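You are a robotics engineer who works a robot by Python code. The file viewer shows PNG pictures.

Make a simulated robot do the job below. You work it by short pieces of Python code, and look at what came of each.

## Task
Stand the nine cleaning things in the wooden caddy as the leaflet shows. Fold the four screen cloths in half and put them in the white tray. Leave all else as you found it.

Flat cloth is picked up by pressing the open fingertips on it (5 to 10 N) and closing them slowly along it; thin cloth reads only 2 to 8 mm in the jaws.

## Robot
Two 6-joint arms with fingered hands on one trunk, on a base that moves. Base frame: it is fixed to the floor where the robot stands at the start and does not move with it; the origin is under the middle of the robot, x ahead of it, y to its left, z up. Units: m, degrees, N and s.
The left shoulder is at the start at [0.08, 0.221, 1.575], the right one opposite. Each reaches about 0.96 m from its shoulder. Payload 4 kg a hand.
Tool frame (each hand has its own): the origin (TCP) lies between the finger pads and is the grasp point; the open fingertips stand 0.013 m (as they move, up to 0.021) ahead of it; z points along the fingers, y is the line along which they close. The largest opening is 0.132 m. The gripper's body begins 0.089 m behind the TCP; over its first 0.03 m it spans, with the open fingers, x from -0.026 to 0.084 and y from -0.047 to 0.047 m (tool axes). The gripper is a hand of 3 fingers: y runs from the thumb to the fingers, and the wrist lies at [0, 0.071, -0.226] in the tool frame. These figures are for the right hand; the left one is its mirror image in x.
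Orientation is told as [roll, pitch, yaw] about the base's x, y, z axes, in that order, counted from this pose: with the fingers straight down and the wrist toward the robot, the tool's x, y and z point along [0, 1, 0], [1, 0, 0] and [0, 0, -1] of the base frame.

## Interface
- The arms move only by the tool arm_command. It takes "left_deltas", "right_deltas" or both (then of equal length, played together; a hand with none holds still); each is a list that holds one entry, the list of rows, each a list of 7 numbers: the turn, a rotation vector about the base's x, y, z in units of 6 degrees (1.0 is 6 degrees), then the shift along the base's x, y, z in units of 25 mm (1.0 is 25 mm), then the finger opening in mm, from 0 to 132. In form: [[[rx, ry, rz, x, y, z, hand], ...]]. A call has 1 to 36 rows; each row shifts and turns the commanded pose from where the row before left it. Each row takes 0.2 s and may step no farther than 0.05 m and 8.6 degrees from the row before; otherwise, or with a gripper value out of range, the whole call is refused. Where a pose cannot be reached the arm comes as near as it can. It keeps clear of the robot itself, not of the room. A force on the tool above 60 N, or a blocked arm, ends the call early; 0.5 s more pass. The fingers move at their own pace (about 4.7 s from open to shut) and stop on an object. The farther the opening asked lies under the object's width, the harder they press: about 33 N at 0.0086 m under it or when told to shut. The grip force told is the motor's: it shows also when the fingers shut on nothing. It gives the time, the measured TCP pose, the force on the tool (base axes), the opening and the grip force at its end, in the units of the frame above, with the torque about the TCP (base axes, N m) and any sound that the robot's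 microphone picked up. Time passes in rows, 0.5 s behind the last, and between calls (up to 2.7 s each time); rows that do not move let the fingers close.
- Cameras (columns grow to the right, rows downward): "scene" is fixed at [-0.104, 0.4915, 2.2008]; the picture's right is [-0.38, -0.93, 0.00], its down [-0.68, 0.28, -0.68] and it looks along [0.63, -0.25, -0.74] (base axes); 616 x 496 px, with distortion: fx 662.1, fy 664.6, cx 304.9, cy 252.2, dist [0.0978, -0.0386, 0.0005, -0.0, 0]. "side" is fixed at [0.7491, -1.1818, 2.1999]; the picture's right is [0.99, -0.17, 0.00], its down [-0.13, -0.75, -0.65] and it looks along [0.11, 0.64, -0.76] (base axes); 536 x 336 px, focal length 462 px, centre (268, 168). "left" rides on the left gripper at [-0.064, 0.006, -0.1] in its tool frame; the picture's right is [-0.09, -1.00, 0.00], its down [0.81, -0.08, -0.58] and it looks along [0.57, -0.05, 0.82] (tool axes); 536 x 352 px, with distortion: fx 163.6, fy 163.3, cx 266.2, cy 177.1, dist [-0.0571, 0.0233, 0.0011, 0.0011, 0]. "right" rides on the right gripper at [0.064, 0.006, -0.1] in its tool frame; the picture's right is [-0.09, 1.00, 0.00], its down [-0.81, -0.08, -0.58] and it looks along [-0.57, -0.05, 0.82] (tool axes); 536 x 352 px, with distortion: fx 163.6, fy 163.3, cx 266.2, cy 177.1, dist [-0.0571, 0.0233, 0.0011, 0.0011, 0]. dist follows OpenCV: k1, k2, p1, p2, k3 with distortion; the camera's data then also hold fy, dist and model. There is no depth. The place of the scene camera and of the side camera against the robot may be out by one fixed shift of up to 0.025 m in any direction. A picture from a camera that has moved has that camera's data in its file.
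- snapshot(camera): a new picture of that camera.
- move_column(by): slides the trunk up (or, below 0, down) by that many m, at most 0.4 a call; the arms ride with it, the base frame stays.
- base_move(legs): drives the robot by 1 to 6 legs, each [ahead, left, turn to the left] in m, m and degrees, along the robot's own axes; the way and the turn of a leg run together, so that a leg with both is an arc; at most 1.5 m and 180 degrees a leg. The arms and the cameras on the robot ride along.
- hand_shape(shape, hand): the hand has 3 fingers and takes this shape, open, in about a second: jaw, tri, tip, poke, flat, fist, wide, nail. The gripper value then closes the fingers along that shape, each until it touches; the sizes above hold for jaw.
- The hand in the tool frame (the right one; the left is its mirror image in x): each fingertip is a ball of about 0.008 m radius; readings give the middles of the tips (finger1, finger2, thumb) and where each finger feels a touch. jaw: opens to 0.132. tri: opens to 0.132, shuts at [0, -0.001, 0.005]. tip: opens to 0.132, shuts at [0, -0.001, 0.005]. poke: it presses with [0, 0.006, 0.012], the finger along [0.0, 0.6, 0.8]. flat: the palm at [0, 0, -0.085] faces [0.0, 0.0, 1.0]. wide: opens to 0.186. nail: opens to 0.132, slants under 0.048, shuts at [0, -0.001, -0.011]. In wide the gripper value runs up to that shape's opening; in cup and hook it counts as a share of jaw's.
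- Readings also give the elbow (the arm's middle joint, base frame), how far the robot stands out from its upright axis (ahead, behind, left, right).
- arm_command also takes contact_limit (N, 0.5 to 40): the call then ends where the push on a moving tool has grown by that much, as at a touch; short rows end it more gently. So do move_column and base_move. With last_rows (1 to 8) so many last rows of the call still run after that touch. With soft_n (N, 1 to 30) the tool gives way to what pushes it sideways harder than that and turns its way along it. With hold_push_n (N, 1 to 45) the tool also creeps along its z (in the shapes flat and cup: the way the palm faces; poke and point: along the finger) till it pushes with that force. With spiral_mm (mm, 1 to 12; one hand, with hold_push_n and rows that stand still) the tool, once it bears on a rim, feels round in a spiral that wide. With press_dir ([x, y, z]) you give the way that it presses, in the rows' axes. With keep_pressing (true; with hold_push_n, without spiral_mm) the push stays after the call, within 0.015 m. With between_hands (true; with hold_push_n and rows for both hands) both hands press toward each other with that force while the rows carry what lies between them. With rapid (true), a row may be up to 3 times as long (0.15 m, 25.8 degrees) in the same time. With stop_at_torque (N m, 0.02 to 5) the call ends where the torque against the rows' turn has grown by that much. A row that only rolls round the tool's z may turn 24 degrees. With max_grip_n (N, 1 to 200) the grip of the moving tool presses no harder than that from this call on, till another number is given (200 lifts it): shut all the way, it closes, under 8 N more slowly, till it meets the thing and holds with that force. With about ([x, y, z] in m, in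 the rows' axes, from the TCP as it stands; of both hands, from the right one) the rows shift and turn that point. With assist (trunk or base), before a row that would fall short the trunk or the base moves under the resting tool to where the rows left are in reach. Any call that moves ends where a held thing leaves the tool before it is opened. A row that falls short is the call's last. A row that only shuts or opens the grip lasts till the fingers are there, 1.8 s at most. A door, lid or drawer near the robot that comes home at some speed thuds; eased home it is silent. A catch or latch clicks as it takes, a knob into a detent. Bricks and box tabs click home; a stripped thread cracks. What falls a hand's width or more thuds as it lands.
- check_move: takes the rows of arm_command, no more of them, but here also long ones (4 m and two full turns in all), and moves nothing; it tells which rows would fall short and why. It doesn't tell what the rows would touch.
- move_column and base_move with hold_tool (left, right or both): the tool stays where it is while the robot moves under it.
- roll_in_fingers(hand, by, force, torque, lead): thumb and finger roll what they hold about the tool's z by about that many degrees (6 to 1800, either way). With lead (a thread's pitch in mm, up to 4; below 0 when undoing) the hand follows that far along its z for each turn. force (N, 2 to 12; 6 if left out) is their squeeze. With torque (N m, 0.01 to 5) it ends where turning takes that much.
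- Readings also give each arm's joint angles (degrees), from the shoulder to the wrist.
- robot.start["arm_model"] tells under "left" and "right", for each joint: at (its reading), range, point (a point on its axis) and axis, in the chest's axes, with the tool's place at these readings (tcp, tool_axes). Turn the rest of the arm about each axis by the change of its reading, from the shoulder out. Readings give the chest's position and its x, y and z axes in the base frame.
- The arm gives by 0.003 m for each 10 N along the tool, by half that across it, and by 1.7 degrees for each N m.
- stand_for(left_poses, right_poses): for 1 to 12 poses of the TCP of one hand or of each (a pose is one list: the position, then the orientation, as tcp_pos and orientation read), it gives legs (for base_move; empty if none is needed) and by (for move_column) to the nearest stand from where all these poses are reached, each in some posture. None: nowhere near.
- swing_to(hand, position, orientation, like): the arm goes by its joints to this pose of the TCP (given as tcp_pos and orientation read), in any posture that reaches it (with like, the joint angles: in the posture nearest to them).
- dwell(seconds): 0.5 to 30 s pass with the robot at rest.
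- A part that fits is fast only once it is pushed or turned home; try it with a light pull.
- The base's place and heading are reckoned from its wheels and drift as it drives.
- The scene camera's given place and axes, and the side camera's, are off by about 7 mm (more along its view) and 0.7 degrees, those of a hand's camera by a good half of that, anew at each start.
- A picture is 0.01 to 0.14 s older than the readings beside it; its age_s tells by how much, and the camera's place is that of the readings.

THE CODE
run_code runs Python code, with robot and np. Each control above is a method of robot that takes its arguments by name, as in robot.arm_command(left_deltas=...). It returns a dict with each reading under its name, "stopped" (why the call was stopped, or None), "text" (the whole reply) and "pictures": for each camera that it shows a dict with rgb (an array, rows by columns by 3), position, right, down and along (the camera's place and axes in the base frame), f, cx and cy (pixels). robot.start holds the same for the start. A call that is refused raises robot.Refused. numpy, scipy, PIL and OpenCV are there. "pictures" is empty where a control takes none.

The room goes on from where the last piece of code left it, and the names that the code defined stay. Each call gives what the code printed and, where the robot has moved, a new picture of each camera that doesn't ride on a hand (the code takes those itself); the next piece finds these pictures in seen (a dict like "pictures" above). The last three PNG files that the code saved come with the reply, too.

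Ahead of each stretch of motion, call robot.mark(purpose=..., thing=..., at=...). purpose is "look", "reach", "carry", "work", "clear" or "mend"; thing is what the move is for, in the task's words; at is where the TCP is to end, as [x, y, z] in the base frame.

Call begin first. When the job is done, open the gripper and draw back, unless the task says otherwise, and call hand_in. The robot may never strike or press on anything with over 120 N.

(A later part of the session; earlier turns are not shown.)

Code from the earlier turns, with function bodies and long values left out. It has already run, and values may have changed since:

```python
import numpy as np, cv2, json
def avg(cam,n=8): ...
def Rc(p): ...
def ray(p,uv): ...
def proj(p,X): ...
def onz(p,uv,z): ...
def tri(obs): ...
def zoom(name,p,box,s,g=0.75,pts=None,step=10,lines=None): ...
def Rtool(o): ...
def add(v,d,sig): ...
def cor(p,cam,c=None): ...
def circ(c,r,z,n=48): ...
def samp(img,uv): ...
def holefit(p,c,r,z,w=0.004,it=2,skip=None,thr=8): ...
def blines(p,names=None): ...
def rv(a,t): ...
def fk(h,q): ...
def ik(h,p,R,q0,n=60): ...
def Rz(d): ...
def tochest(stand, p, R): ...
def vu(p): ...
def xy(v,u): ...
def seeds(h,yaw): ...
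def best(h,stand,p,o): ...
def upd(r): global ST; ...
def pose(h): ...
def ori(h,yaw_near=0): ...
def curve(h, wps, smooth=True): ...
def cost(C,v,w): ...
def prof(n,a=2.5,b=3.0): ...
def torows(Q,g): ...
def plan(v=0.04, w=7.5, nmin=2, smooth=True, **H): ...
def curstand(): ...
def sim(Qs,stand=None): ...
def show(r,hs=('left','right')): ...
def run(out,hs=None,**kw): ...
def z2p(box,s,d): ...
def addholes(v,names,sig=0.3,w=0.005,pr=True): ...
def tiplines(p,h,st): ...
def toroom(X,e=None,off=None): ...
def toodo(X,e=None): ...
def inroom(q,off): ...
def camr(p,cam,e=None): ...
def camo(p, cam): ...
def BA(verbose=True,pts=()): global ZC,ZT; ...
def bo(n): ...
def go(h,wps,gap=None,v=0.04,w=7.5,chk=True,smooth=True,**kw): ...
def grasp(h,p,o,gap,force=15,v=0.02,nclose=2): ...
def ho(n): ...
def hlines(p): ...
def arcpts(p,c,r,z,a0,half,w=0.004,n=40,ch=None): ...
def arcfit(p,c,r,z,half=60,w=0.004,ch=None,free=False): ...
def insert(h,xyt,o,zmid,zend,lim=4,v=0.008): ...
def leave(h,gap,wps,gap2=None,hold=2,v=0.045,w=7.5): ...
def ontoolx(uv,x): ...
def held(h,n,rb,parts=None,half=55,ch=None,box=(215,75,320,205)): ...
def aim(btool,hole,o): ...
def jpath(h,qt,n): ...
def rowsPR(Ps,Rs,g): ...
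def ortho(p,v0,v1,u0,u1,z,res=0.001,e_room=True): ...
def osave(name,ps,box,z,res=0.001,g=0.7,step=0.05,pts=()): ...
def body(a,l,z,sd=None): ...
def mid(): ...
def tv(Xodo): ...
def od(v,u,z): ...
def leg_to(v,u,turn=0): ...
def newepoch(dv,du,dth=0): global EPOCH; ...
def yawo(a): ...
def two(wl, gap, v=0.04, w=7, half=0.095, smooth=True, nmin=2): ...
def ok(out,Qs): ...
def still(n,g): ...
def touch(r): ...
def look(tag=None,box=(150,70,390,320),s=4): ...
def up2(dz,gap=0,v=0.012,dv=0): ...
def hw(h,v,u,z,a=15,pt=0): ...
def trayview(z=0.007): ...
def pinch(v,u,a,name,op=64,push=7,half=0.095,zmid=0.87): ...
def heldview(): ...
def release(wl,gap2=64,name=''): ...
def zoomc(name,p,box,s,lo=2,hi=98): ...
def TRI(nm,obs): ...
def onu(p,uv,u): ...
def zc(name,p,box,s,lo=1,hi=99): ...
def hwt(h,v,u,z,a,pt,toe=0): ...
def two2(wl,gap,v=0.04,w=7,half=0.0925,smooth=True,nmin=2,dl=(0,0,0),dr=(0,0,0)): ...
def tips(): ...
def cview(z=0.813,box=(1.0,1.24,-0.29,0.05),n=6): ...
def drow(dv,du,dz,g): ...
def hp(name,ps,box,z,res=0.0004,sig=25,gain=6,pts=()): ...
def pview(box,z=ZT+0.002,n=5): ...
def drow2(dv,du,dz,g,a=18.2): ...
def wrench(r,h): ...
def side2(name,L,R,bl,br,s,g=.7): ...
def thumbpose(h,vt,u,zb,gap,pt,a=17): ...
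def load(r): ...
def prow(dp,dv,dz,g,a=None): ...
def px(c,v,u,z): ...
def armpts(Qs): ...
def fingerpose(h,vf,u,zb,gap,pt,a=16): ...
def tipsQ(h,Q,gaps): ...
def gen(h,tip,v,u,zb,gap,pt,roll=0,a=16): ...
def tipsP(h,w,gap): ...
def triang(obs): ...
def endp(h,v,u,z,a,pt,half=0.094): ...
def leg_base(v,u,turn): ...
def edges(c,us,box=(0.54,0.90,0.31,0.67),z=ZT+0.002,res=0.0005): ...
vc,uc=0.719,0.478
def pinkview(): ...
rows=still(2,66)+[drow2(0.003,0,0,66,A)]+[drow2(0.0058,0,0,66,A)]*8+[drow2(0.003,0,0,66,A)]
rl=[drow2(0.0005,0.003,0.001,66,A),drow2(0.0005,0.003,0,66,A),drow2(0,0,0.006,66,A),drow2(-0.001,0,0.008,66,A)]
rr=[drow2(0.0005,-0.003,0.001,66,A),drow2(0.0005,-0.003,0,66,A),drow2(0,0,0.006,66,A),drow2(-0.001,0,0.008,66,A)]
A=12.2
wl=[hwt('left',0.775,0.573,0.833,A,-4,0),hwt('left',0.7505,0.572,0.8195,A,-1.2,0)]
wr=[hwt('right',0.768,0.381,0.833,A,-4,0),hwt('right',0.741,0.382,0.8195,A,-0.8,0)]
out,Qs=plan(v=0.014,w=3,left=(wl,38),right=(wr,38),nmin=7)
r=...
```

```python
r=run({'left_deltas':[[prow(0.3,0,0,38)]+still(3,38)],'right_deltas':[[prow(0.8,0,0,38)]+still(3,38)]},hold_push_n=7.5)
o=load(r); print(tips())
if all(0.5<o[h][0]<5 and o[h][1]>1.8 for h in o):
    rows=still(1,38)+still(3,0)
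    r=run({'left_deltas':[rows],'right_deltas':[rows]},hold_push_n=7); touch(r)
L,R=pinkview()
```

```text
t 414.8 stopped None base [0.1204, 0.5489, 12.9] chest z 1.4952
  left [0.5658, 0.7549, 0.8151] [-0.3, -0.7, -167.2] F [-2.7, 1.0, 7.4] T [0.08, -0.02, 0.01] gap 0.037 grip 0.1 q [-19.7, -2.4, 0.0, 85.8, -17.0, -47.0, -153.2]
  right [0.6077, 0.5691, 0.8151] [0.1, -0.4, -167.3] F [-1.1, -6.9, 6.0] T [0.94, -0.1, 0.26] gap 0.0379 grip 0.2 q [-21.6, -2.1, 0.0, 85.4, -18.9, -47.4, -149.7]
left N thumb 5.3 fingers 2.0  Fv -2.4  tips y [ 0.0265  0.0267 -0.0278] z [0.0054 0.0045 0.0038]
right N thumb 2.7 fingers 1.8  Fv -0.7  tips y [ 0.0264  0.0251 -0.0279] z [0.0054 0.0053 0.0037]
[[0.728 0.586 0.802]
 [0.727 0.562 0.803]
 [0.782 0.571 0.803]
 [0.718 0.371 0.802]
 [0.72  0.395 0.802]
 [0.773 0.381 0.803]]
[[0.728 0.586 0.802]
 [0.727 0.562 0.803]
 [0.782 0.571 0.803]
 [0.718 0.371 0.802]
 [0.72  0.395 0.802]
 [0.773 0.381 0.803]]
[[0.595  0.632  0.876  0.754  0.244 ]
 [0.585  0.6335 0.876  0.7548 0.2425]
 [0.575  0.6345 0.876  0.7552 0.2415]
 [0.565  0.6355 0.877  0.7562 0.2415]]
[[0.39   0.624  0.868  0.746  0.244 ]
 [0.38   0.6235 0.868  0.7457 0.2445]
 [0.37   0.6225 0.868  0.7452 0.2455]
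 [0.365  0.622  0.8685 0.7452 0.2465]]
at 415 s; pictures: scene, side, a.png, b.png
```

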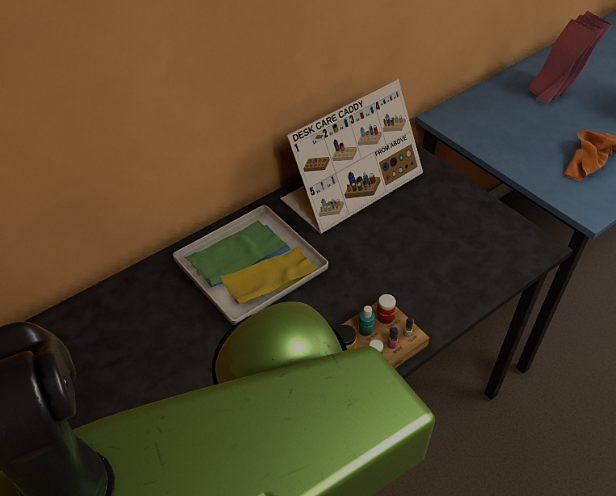

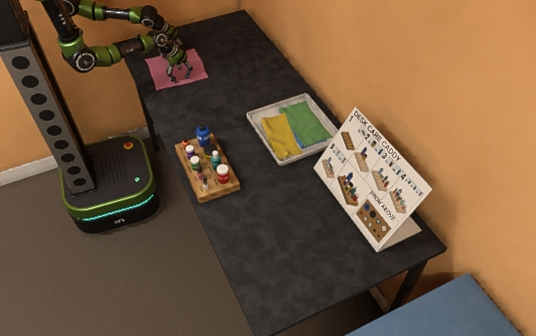

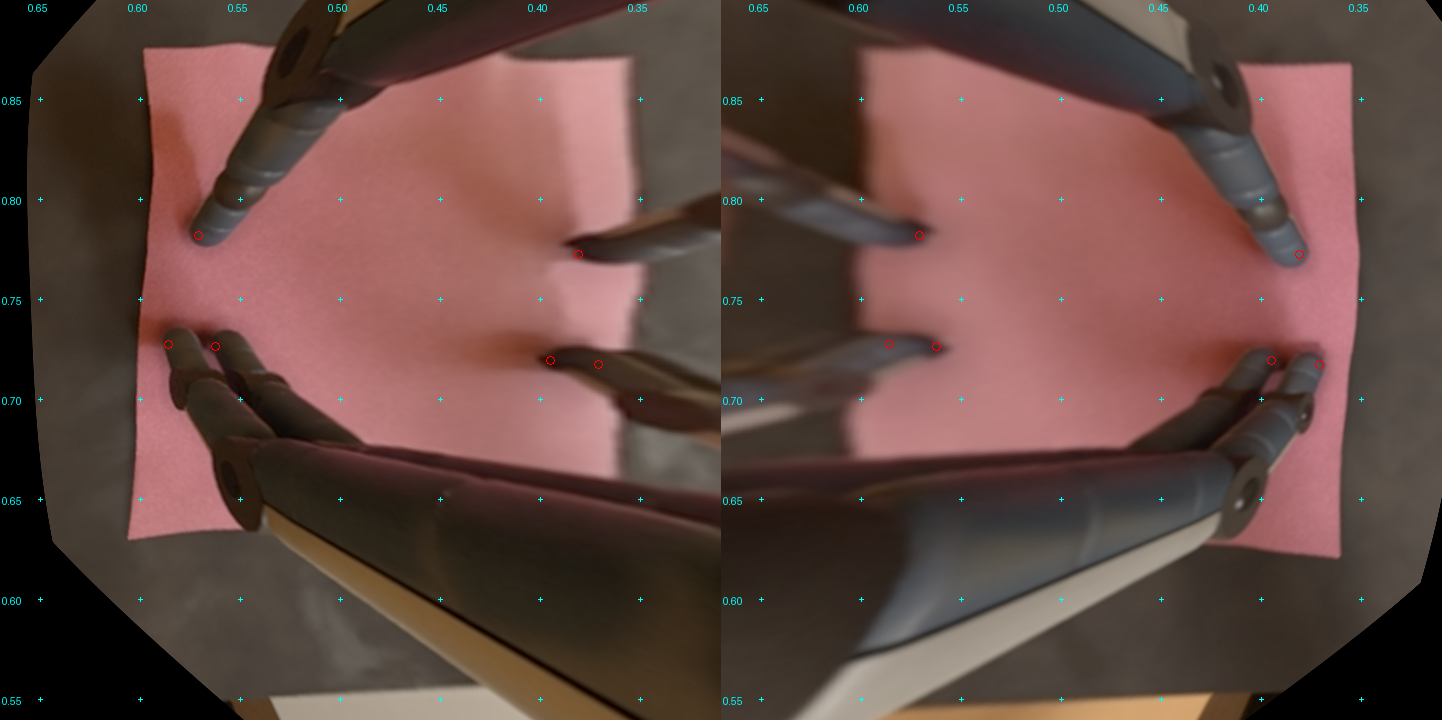

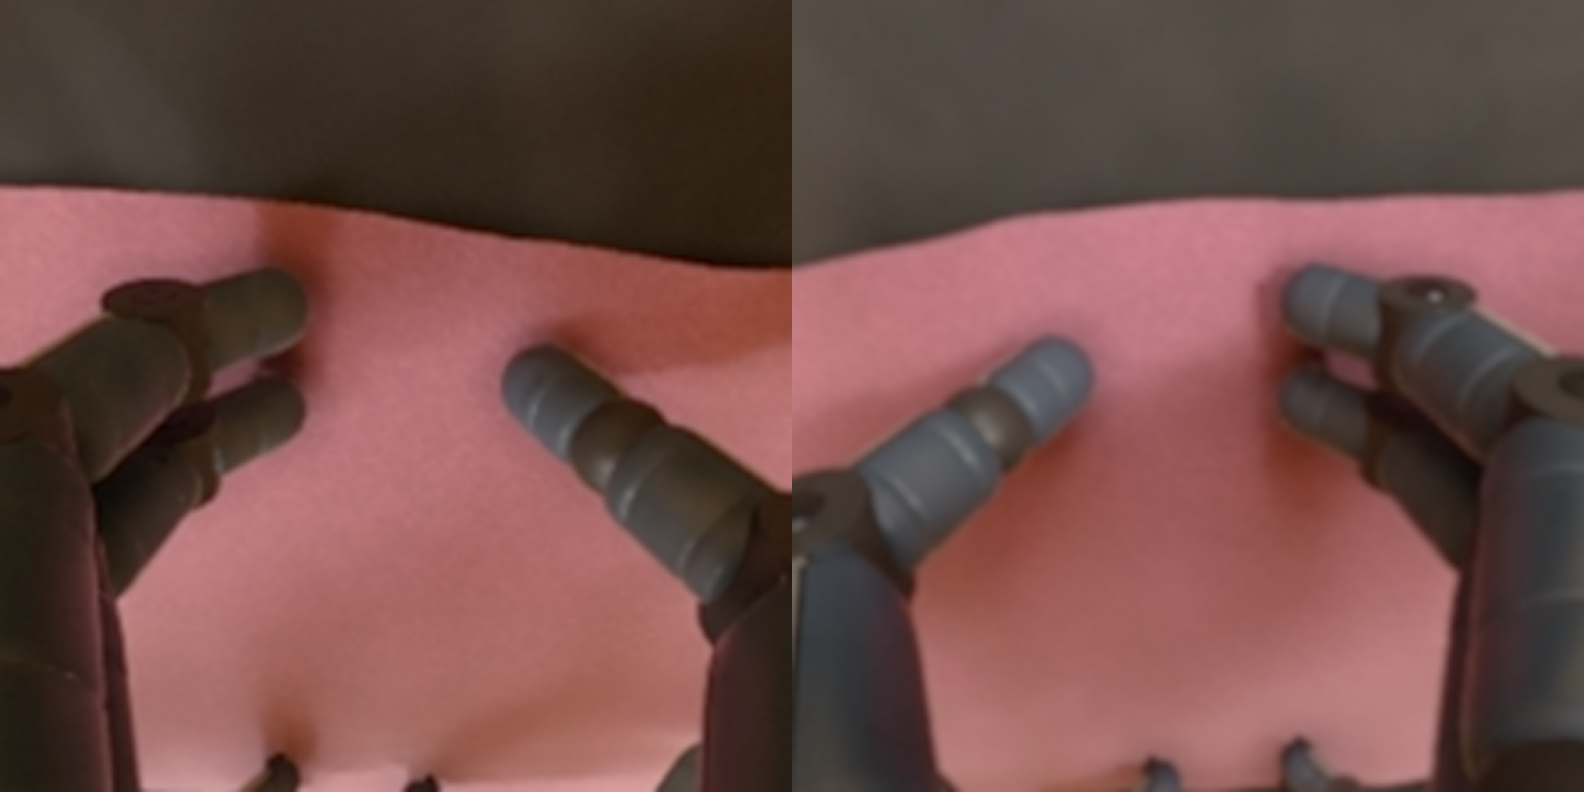

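```python
rl=[prow(0.45,0,0,38)]+still(1,38)+still(3,0); rr=[prow(0.2,0,0,38)]+still(1,38)+still(3,0)
r=run({'left_deltas':[rl],'right_deltas':[rr]},hold_push_n=7.5); touch(r)
L,R=pinkview()
```

```text
t 418.3 stopped None base [0.1203, 0.5489, 12.9] chest z 1.4953
  left [0.5662, 0.7547, 0.8126] [-0.2, -0.2, -167.3] F [-0.6, 0.8, 6.1] T [0.02, 0.07, 0.0] gap 0.0106 grip 24.8 q [-19.8, -2.6, 0.0, 85.4, -17.4, -46.0, -152.8]
  right [0.6072, 0.569, 0.8122] [-0.4, -0.1, -167.2] F [-2.5, -6.6, 7.9] T [0.97, -0.07, 0.28] gap 0.0048 grip 25.4 q [-21.4, -2.4, 0.0, 85.1, -18.7, -46.4, -149.6]
{'left_mean force': [-1.42, 0.65, 6.28], 'left_fingertips': [[-0.0122, 0.0179, 0.0035], [0.0126, 0.015, 0.0031], [-0.0002, 0.0044, -0.0012]], 'right_mean force': [-0.79, -6.34, 6.49], 'right_fingertips': [[0.0116, 0.0069, 0.0007], [-0.012, -0.0038, 0.0033], [0.0006, -0.0036, -0.001]]}
[[0.737 0.585 0.801]
 [0.739 0.56  0.802]
 [0.75  0.572 0.806]
 [0.737 0.371 0.803]
 [0.749 0.394 0.801]
 [0.748 0.381 0.805]]
[[0.595  0.651  0.83   0.7405 0.179 ]
 [0.585  0.651  0.8335 0.7423 0.1825]
 [0.575  0.6505 0.838  0.7443 0.1875]
 [0.565  0.6495 0.8435 0.7465 0.194 ]]
[[0.39   0.6205 0.851  0.7358 0.2305]
 [0.38   0.6185 0.851  0.7348 0.2325]
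 [0.37   0.653  0.8515 0.7523 0.1985]
 [0.365  0.686  0.852  0.769  0.166 ]]
at 418 s; pictures: scene, side, a.png, b.png
```

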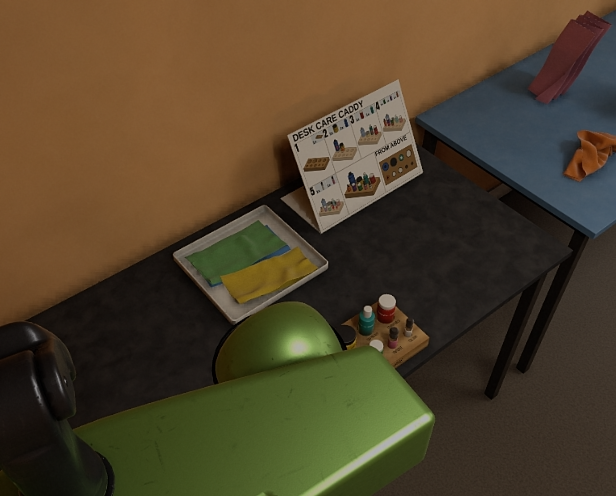

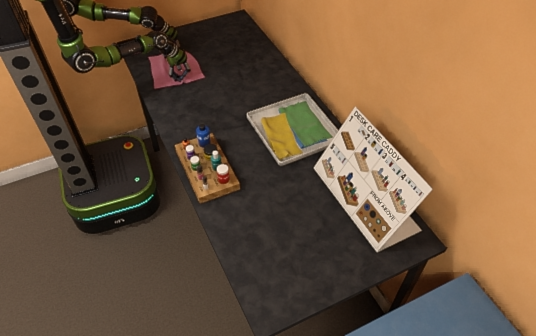

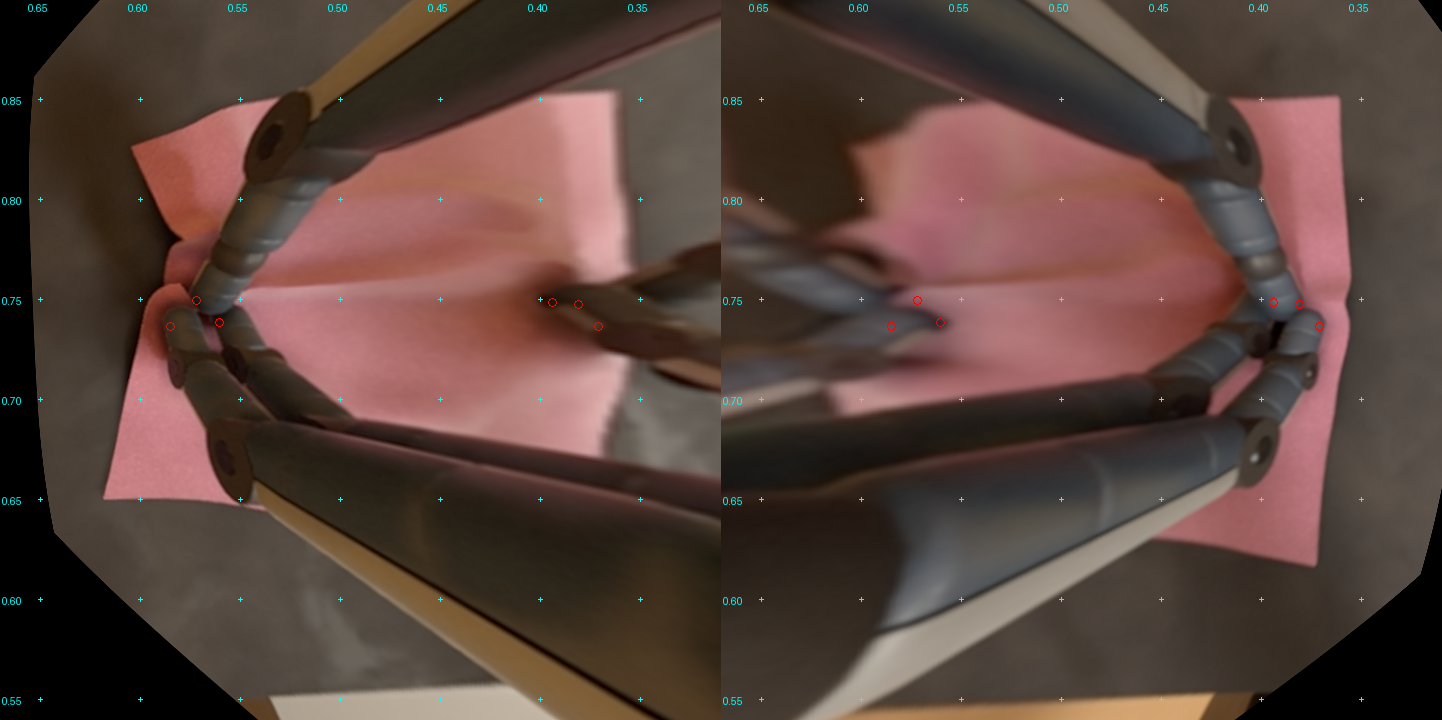

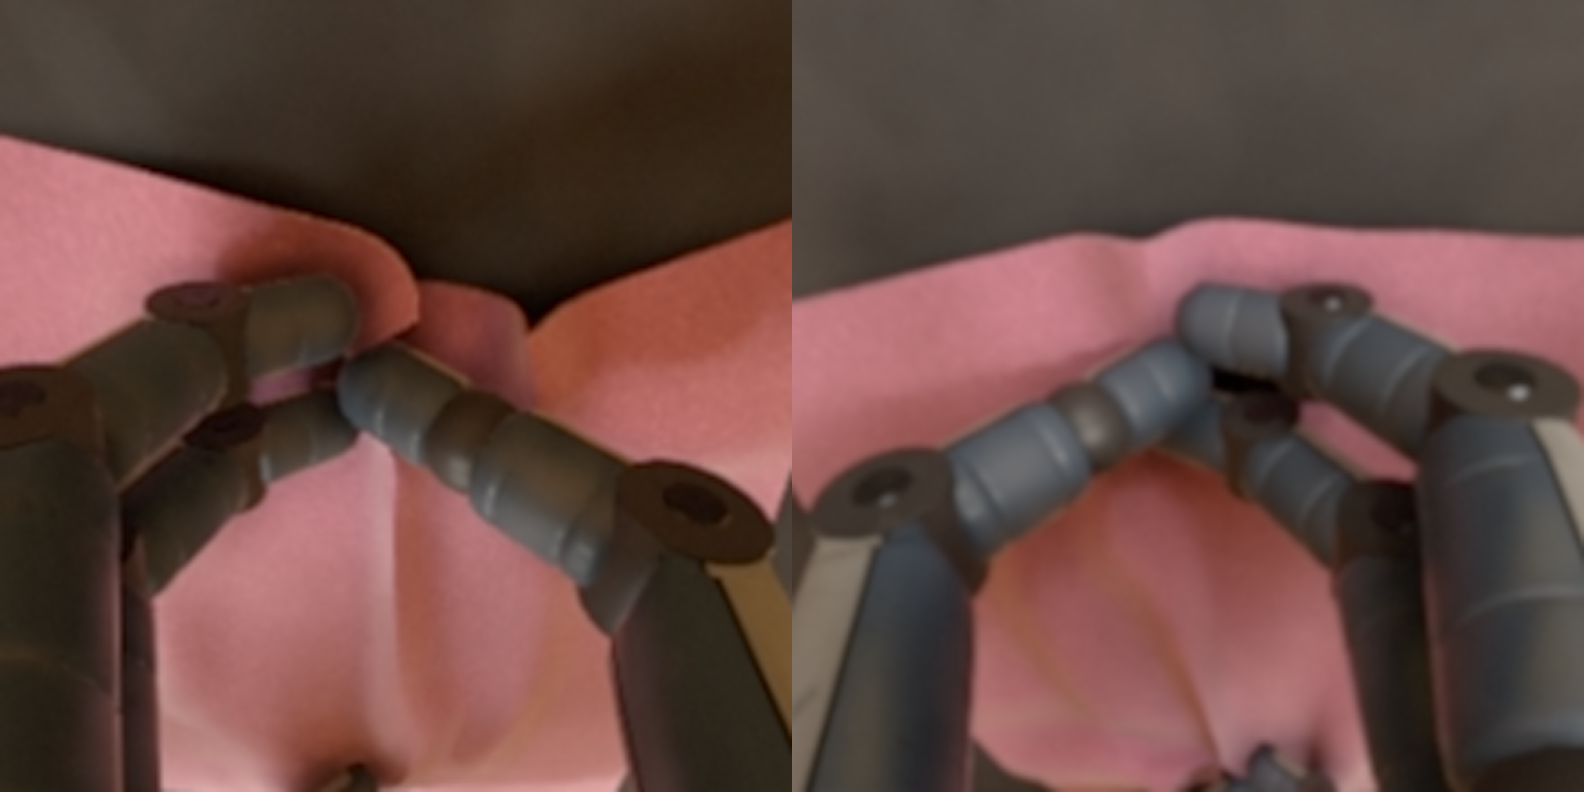

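```python
rl=[drow(0,0,0.005,0),drow(0,0,0.006,0),drow(0,0,0.006,0),drow(0,0,0.002,0)]+still(2,0)
rr=[drow(0,0,0.005,0),drow(0,0,0.006,0),drow(0,0,0.004,0),drow2(-0.002,0,0.001,40,A),drow2(-0.002,0,0,40,A),drow2(-0.002,0,0,40,A)]
robot.mark(purpose='mend',thing='pink screen cloth',at=[*map(float,od(0.745,0.477,0.829))])
r=run({'left_deltas':[rl],'right_deltas':[rr]}); touch(r)
L,R=pinkview()
```

```text
t 420.0 stopped None base [0.1204, 0.5489, 12.9] chest z 1.4951
  left [0.5659, 0.7549, 0.8288] [-0.1, -0.2, -167.2] F [-0.2, 0.1, -0.5] T [-0.04, -0.06, -0.02] gap 0.0084 grip 24.8 q [-19.7, -3.3, 0.0, 89.1, -16.5, -48.7, -153.9]
  right [0.6019, 0.5679, 0.8265] [-0.4, -0.2, -167.2] F [-0.5, -6.4, 1.2] T [0.96, -0.05, 0.23] gap 0.0389 grip 0.1 q [-21.8, -3.7, 0.0, 89.1, -18.3, -49.1, -150.1]
{'left_fingertips': [[-0.0117, 0.0171, 0.0027], [0.0126, 0.015, 0.0031], [-0.0002, 0.0044, -0.0012]], 'right_fingertips': [[0.0119, 0.028, 0.0045], [-0.0118, 0.0275, 0.0052], [-0.0001, -0.0289, 0.0036]]}
[[0.737 0.585 0.818]
 [0.738 0.56  0.818]
 [0.75  0.572 0.822]
 [0.71  0.372 0.814]
 [0.712 0.395 0.813]
 [0.768 0.381 0.815]]
[[0.595  0.6575 0.8305 0.744  0.173 ]
 [0.585  0.657  0.834  0.7455 0.177 ]
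 [0.575  0.656  0.8385 0.7472 0.1825]
 [0.565  0.6545 0.8445 0.7495 0.19  ]]
[[0.39   0.6185 0.8495 0.734  0.231 ]
 [0.38   0.618  0.85   0.734  0.232 ]
 [0.37   0.679  0.85   0.7645 0.171 ]
 [0.365  0.7035 0.85   0.7768 0.1465]]
at 420 s; pictures: scene, side, a.png, b.png
```

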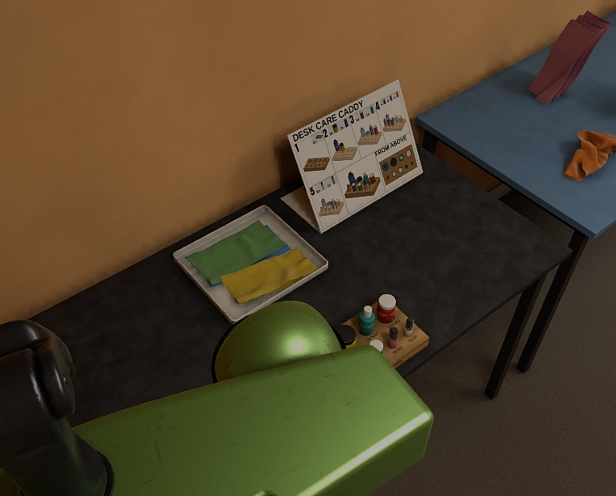

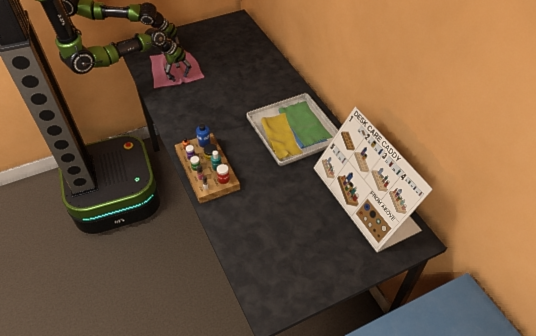

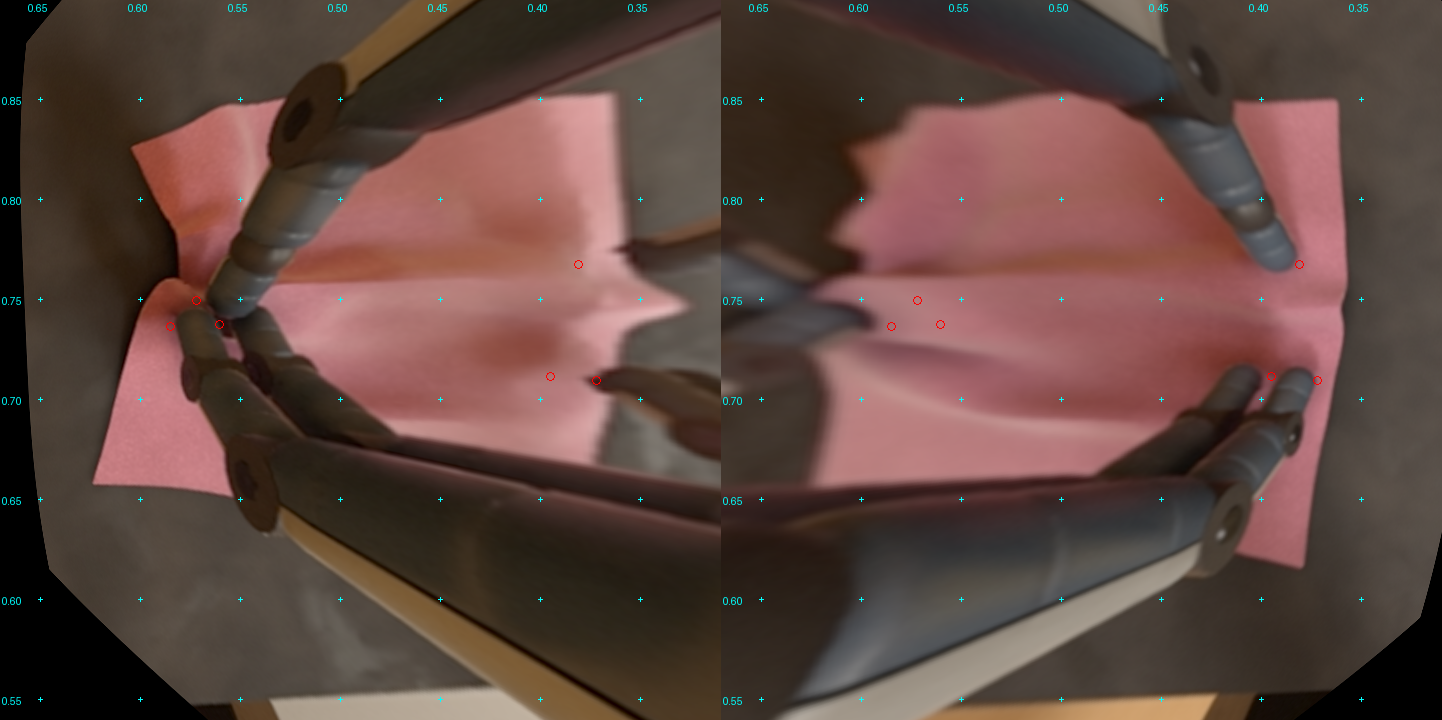

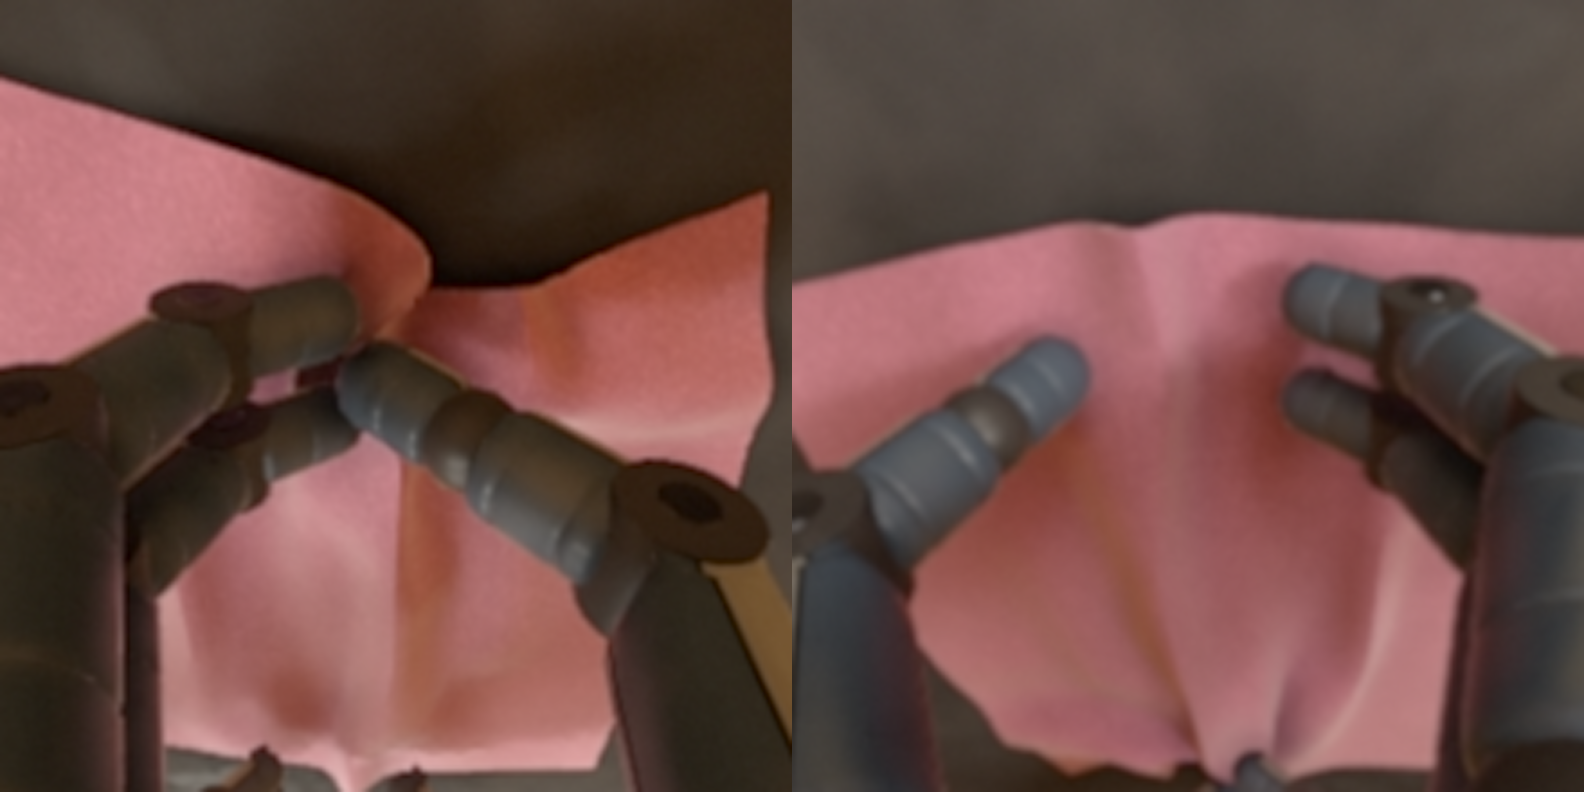

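```python
wl=[gen('left','thumb',0.78,0.572,0.83,40,-1,0,A),gen('left','thumb',0.815,0.578,0.828,40,-10,0,A),gen('left','thumb',0.8235,0.580,0.804,40,-12,0,A)]
wr=[gen('right','thumb',0.785,0.383,0.825,40,-2,0,A),gen('right','thumb',0.83,0.386,0.824,40,-10,0,A),gen('right','thumb',0.839,0.386,0.804,40,-12,0,A)]
r=run({'left_deltas':[[drow(0,0,0.002,40),drow(0,0,0.002,40),drow(0,0,0.002,40),drow(0,0,0.001,40)]]})
out,Qs=plan(v=0.013,w=3,left=(wl,40),right=(wr,40),nmin=8); sim(Qs); ok(out,Qs)
robot.mark(purpose='mend',thing='pink screen cloth',at=[*map(float,od(0.86,0.478,0.823))])
run(out)
L,R=pinkview()
```

```text
t 421.3 stopped None base [0.1204, 0.5489, 12.9] chest z 1.4951
  left [0.5664, 0.7552, 0.8357] [-0.1, -0.2, -167.2] F [-0.4, -0.3, -0.5] T [0.05, -0.08, -0.01] gap 0.0398 grip 0.1 q [-19.7, -3.5, 0.0, 90.4, -16.2, -49.8, -154.4]
left rows 10 min margin 9 at 9 max err 0.0001 elbow z 1.12 q end [ -15.    9.   74.   -8.  -57. -163.]
right rows 10 min margin 13 at 8 max err 0.0000 elbow z 1.12 q end [ -17.   15.   67.  -10.  -55. -159.]
t 424.0 stopped None base [0.1204, 0.5489, 12.9] chest z 1.4951
  left [0.6038, 0.7753, 0.8216] [-0.1, -11.5, -167.2] F [0.2, 0.0, 0.8] T [-0.05, -0.04, -0.02] gap 0.0398 grip 0.1 q [-14.5, 9.2, 0.0, 74.8, -8.2, -56.5, -163.0]
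  right [0.6707, 0.5925, 0.8214] [0.5, -11.6, -167.3] F [-1.7, -6.3, 2.5] T [0.91, -0.25, 0.07] gap 0.0391 grip 0.0 q [-17.8, 14.8, 0.0, 67.4, -10.9, -55.4, -157.9]
[[0.768 0.595 0.814]
 [0.767 0.57  0.814]
 [0.824 0.58  0.805]
 [0.783 0.377 0.815]
 [0.784 0.401 0.814]
 [0.839 0.386 0.804]]
[[0.595  0.6585 0.831  0.7448 0.1725]
 [0.585  0.658  0.8345 0.7463 0.1765]
 [0.575  0.657  0.817  0.737  0.16  ]
 [0.565  0.6555 0.8215 0.7385 0.166 ]]
[[0.39   0.619  0.8315 0.7252 0.2125]
 [0.38   0.619  0.8515 0.7352 0.2325]
 [0.37   0.6815 0.852  0.7668 0.1705]
 [0.365  0.706  0.852  0.779  0.146 ]]
at 424 s; pictures: scene, side, a.png, b.png
```

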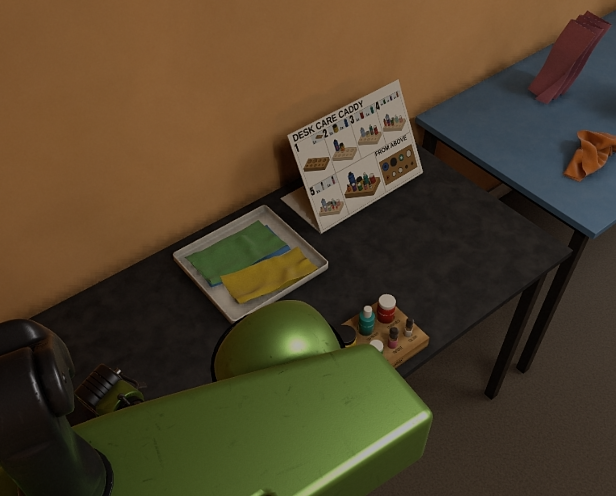

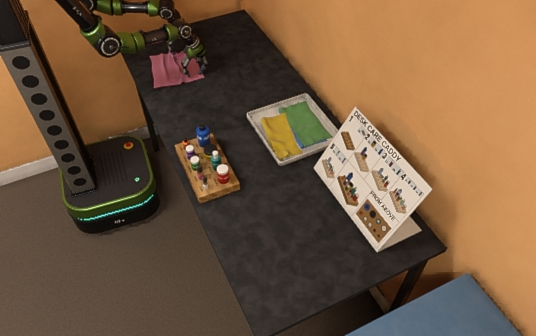

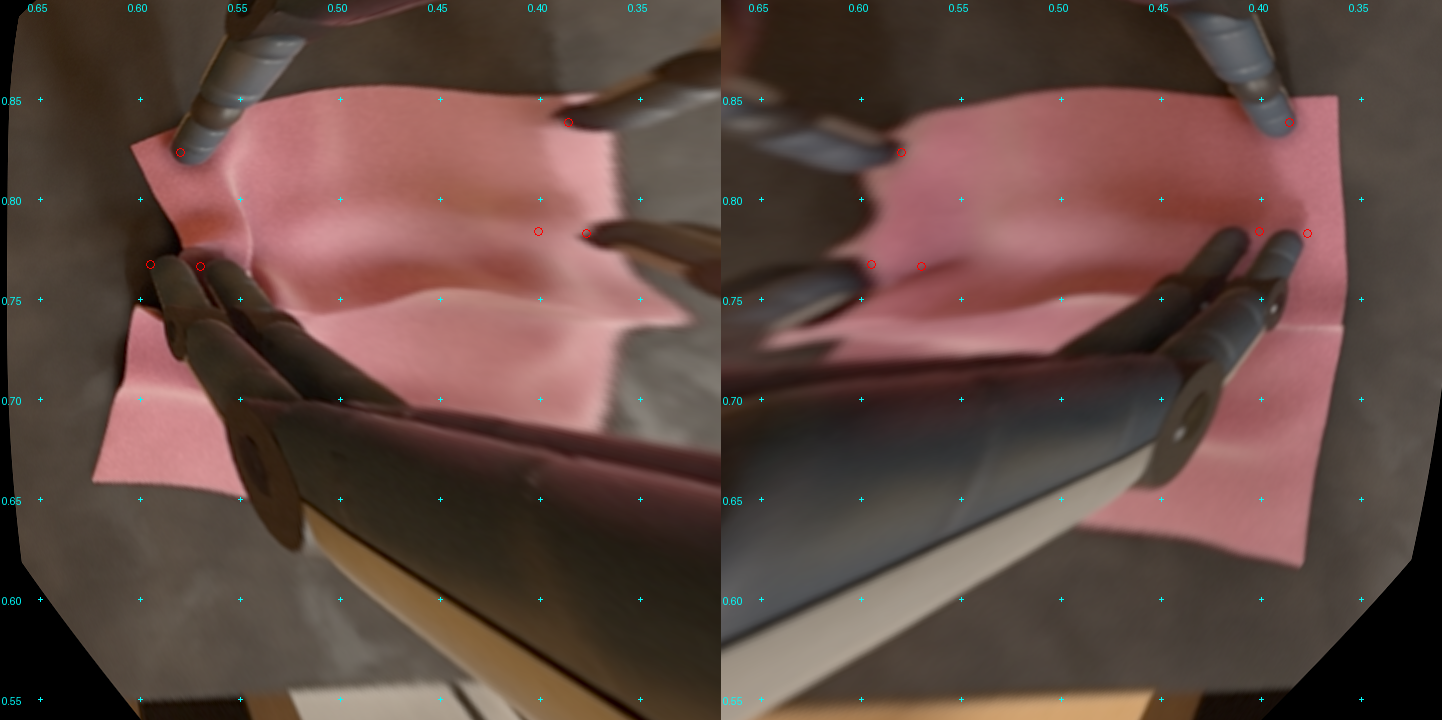

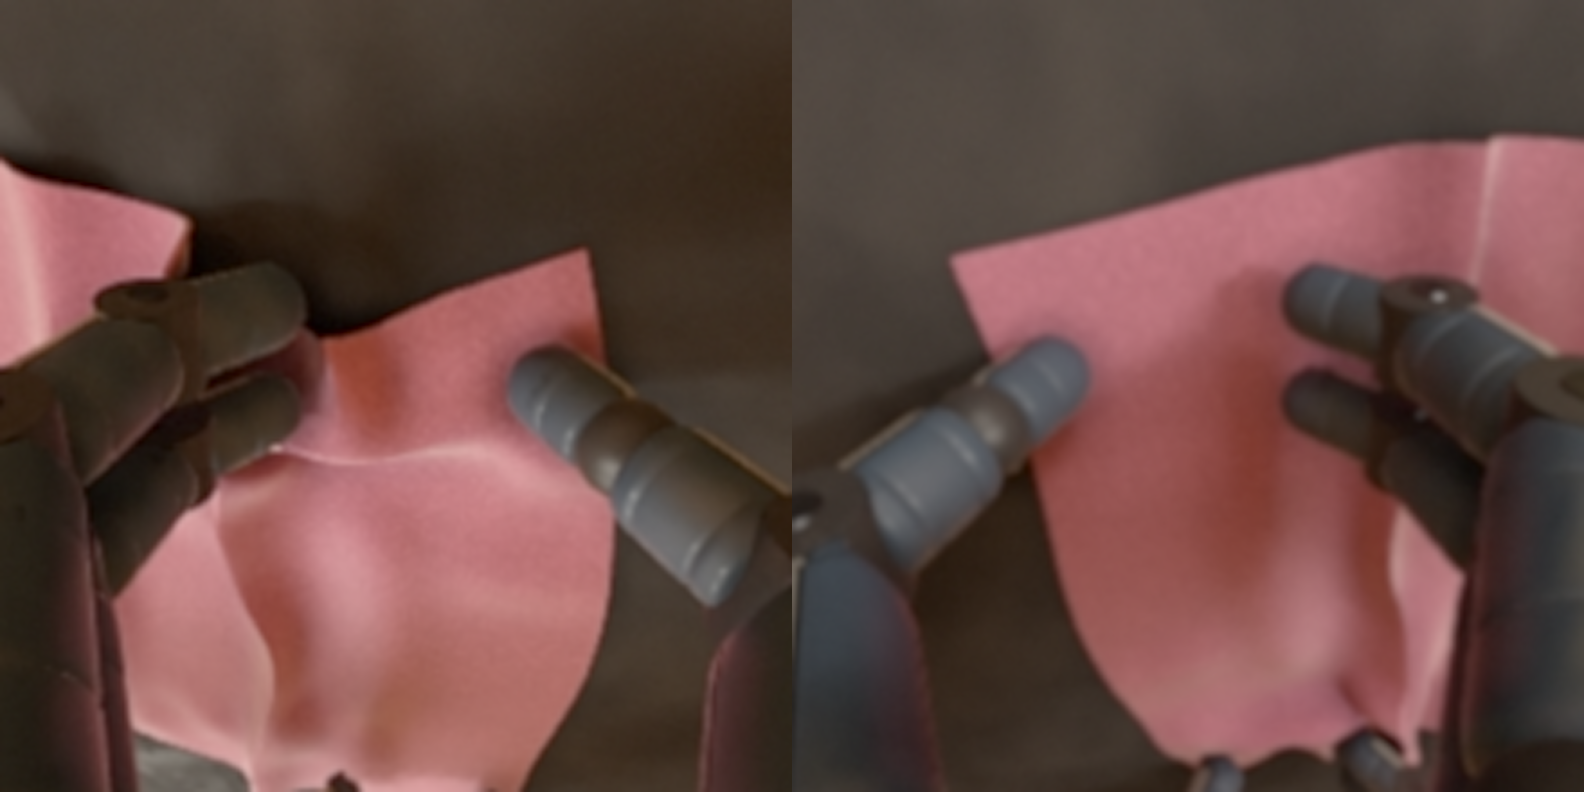

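```python
fr=np.array([.04,.08]+[.095]*8+[.08,.04]); fr/=fr.sum()
rl=still(2,40)+[drow2(0.075*f,0.002*f,0,40,A) for f in fr]; rr=still(2,40)+[drow2(0.050*f,0.0*f,0,40,A) for f in fr]
out={'left_deltas':[rl],'right_deltas':[rr]}; print(robot.check_move(**out)['text'][:200])
r=run(out,hold_push_n=5)
def pinkview(box=(0.60,0.94,0.31,0.67)):
    L=avg('left',6); R=avg('right',6); tp=tips(); print(tp)
    osave('a.png',[camr(L,'left'),camr(R,'right')],box,ZT+0.002,res=0.0005,g=0.7,pts=tp[:,:2])
    side2('b.png',L,R,(160,60,380,280),(156,60,376,280),3.6)
    return L,R
L,R=pinkview(); BX=(0.60,0.94,0.31,0.67)
print(edges(camr(L,'left'),[0.60,0.595,0.585,0.575,0.565],BX)); print(edges(camr(R,'right'),[0.40,0.39,0.38,0.37],BX))
```

```text
every row is in reach
left fingertips at the last pose, as now bent (base frame): [[0.646, 0.799, 0.822], [0.651, 0.775, 0.822], [0.703, 0.799, 0.812]]
right fingertips at the last pose, as now bent (
t 427.6 stopped None base [0.1204, 0.5489, 12.9] chest z 1.4952
  left [0.6724, 0.7926, 0.8216] [0.0, -11.7, -167.2] F [-8.6, -1.5, 12.8] T [-0.06, -0.25, -0.02] gap 0.0406 grip 0.1 q [-12.2, 22.7, 0.0, 55.4, -7.3, -50.6, -164.9]
  right [0.7154, 0.6025, 0.8211] [0.2, -11.7, -167.3] F [-8.3, -8.6, 12.4] T [1.06, -0.39, 0.04] gap 0.0403 grip 0.2 q [-15.9, 24.2, 0.0, 52.9, -10.1, -50.4, -159.2]
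[[0.839 0.593 0.815]
 [0.837 0.569 0.814]
 [0.896 0.579 0.802]
 [0.829 0.375 0.814]
 [0.83  0.398 0.814]
 [0.886 0.384 0.803]]
[[0.6    0.6655 0.906  0.7857 0.2405]
 [0.595  0.666  0.907  0.7865 0.241 ]
 [0.585  0.6665 0.907  0.7867 0.2405]
 [0.575  0.667  0.8895 0.7782 0.2225]
 [0.565  0.667  0.8925 0.7797 0.2255]]
[[0.4    0.65   0.8825 0.7662 0.2325]
 [0.39   0.6495 0.8775 0.7635 0.228 ]
 [0.38   0.649  0.896  0.7725 0.247 ]
 [0.37   0.6525 0.8965 0.7745 0.244 ]]
at 428 s; pictures: scene, side, a.png, b.png
```

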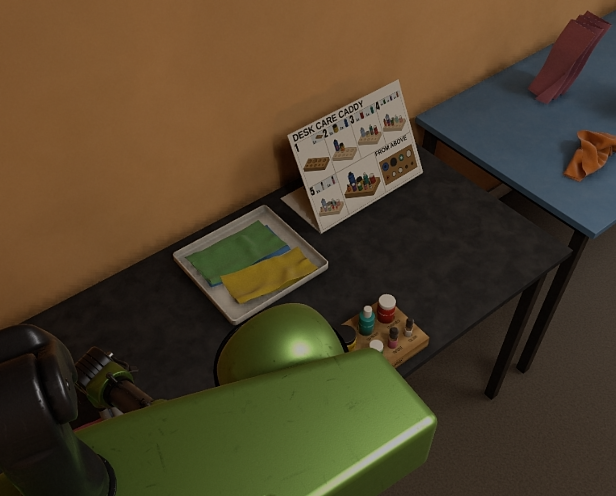

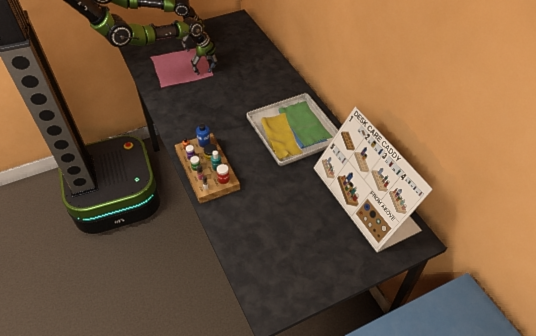

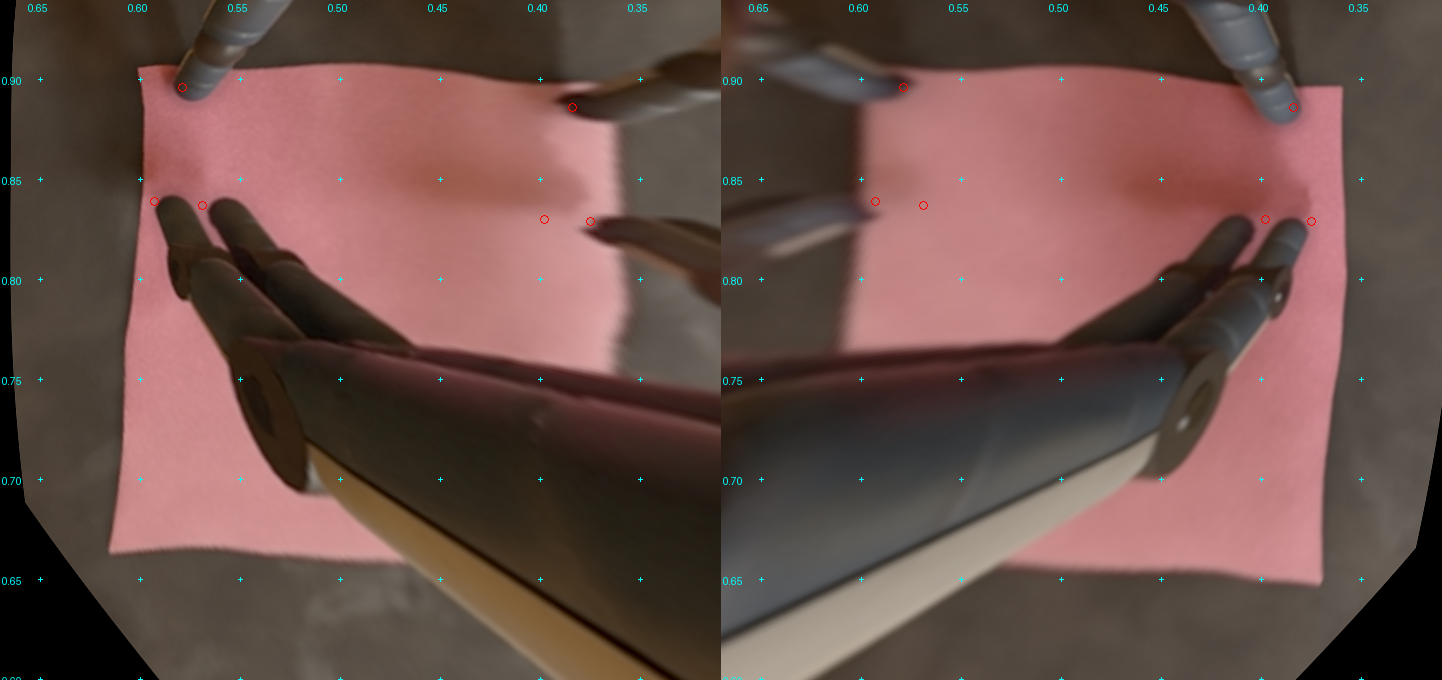

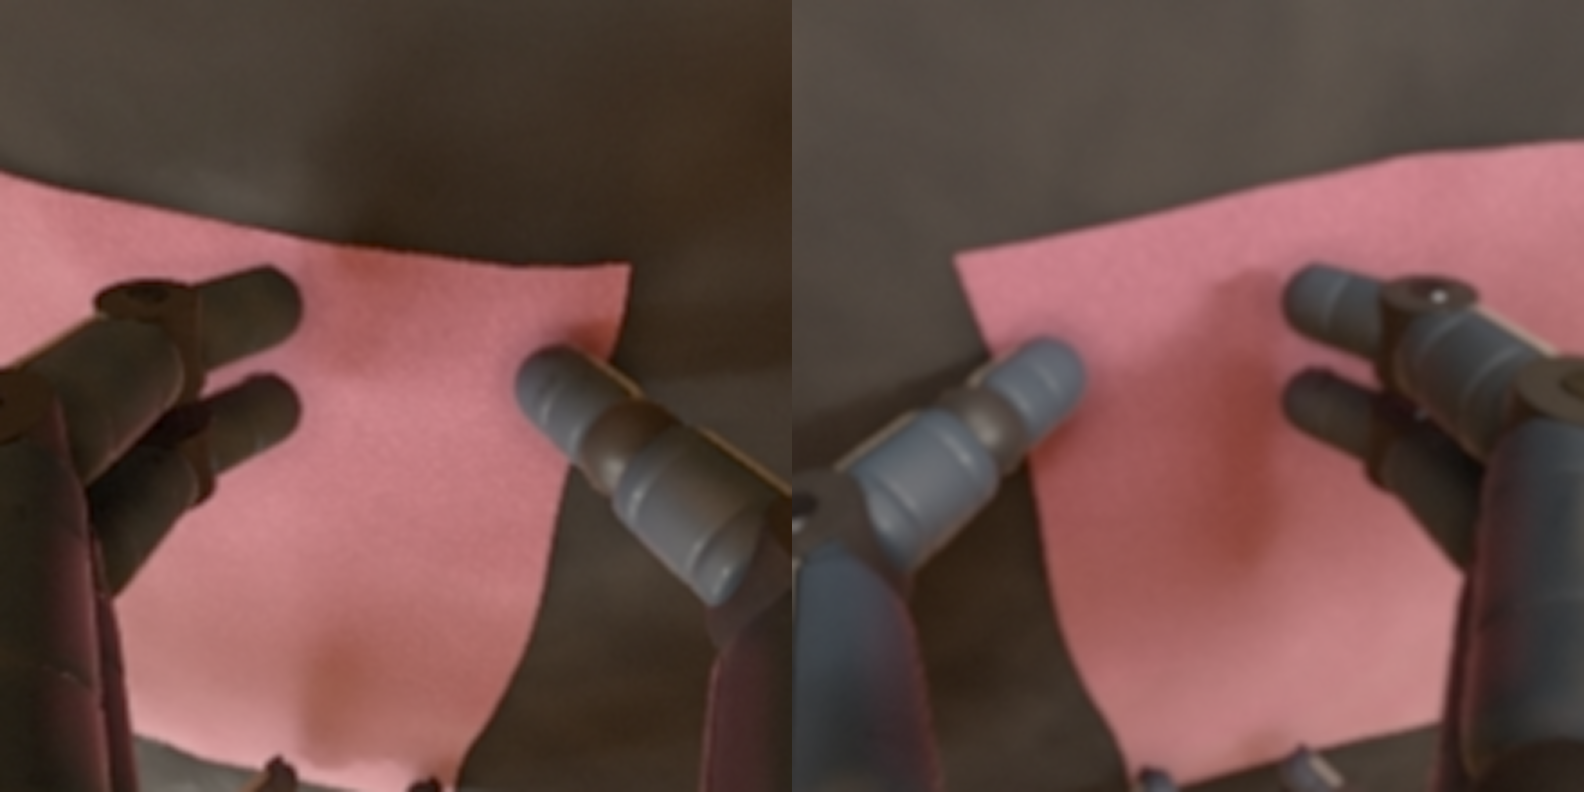

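```python
A=10.8
wl=[gen('left','thumb',0.895,0.579,0.818,40,-11,0,A),gen('left','fingers',0.785,0.5765,0.822,40,1,0,A),gen('left','fingers',0.763,0.576,0.8065,40,4,0,A)]
wr=[gen('right','thumb',0.885,0.384,0.818,40,-11,0,A),gen('right','fingers',0.771,0.388,0.822,40,1,0,A),gen('right','fingers',0.749,0.388,0.8065,40,4,0,A)]
out,Qs=plan(v=0.016,w=3.5,left=(wl,40),right=(wr,40),nmin=8); sim(Qs); ok(out,Qs)
robot.mark(purpose='reach',thing='pink screen cloth',at=[*map(float,od(0.784,0.482,0.819))])
r=run(out); tp=tips(); print(tp)
L=avg('left',6); R=avg('right',6)
el=edges(camr(L,'left'),[0.595,0.585,0.575],BX); er=edges(camr(R,'right'),[0.39,0.38,0.372],BX); print(el,er)
osave('a.png',[camr(L,'left'),camr(R,'right')],BX,ZT+0.002,res=0.0005,g=0.7,pts=tp[:,:2])
```

```text
left rows 9 min margin 5 at 2 max err 0.0001 elbow z 1.12 q end [ -18.   -1.   84.  -17.  -42. -155.]
right rows 9 min margin 12 at 0 max err 0.0001 elbow z 1.12 q end [ -22.   -0.   83.  -23.  -44. -145.]
t 430.0 stopped None base [0.1204, 0.5489, 12.9] chest z 1.4951
  left [0.603, 0.7673, 0.8174] [-0.1, 3.7, -168.9] F [0.2, 0.1, 0.0] T [0.0, 0.01, -0.01] gap 0.0391 grip 0.1 q [-17.6, 0.4, 0.0, 82.2, -16.5, -41.1, -156.1]
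  right [0.6395, 0.5814, 0.818] [0.2, 3.9, -168.9] F [-0.6, -6.6, 1.6] T [0.96, -0.04, 0.3] gap 0.0396 grip 0.0 q [-21.8, 0.7, 0.0, 81.9, -24.1, -43.8, -144.6]
[[0.767 0.588 0.803]
 [0.764 0.563 0.802]
 [0.822 0.572 0.806]
 [0.75  0.375 0.804]
 [0.753 0.399 0.803]
 [0.808 0.383 0.808]]
[[0.595  0.671  0.913  0.792  0.242 ]
 [0.585  0.6715 0.913  0.7922 0.2415]
 [0.575  0.672  0.9125 0.7922 0.2405]] [[0.39   0.656  0.901  0.7785 0.245 ]
 [0.38   0.6545 0.901  0.7777 0.2465]
 [0.372  0.655  0.9005 0.7777 0.2455]]
at 430 s; pictures: scene, side, a.png
```

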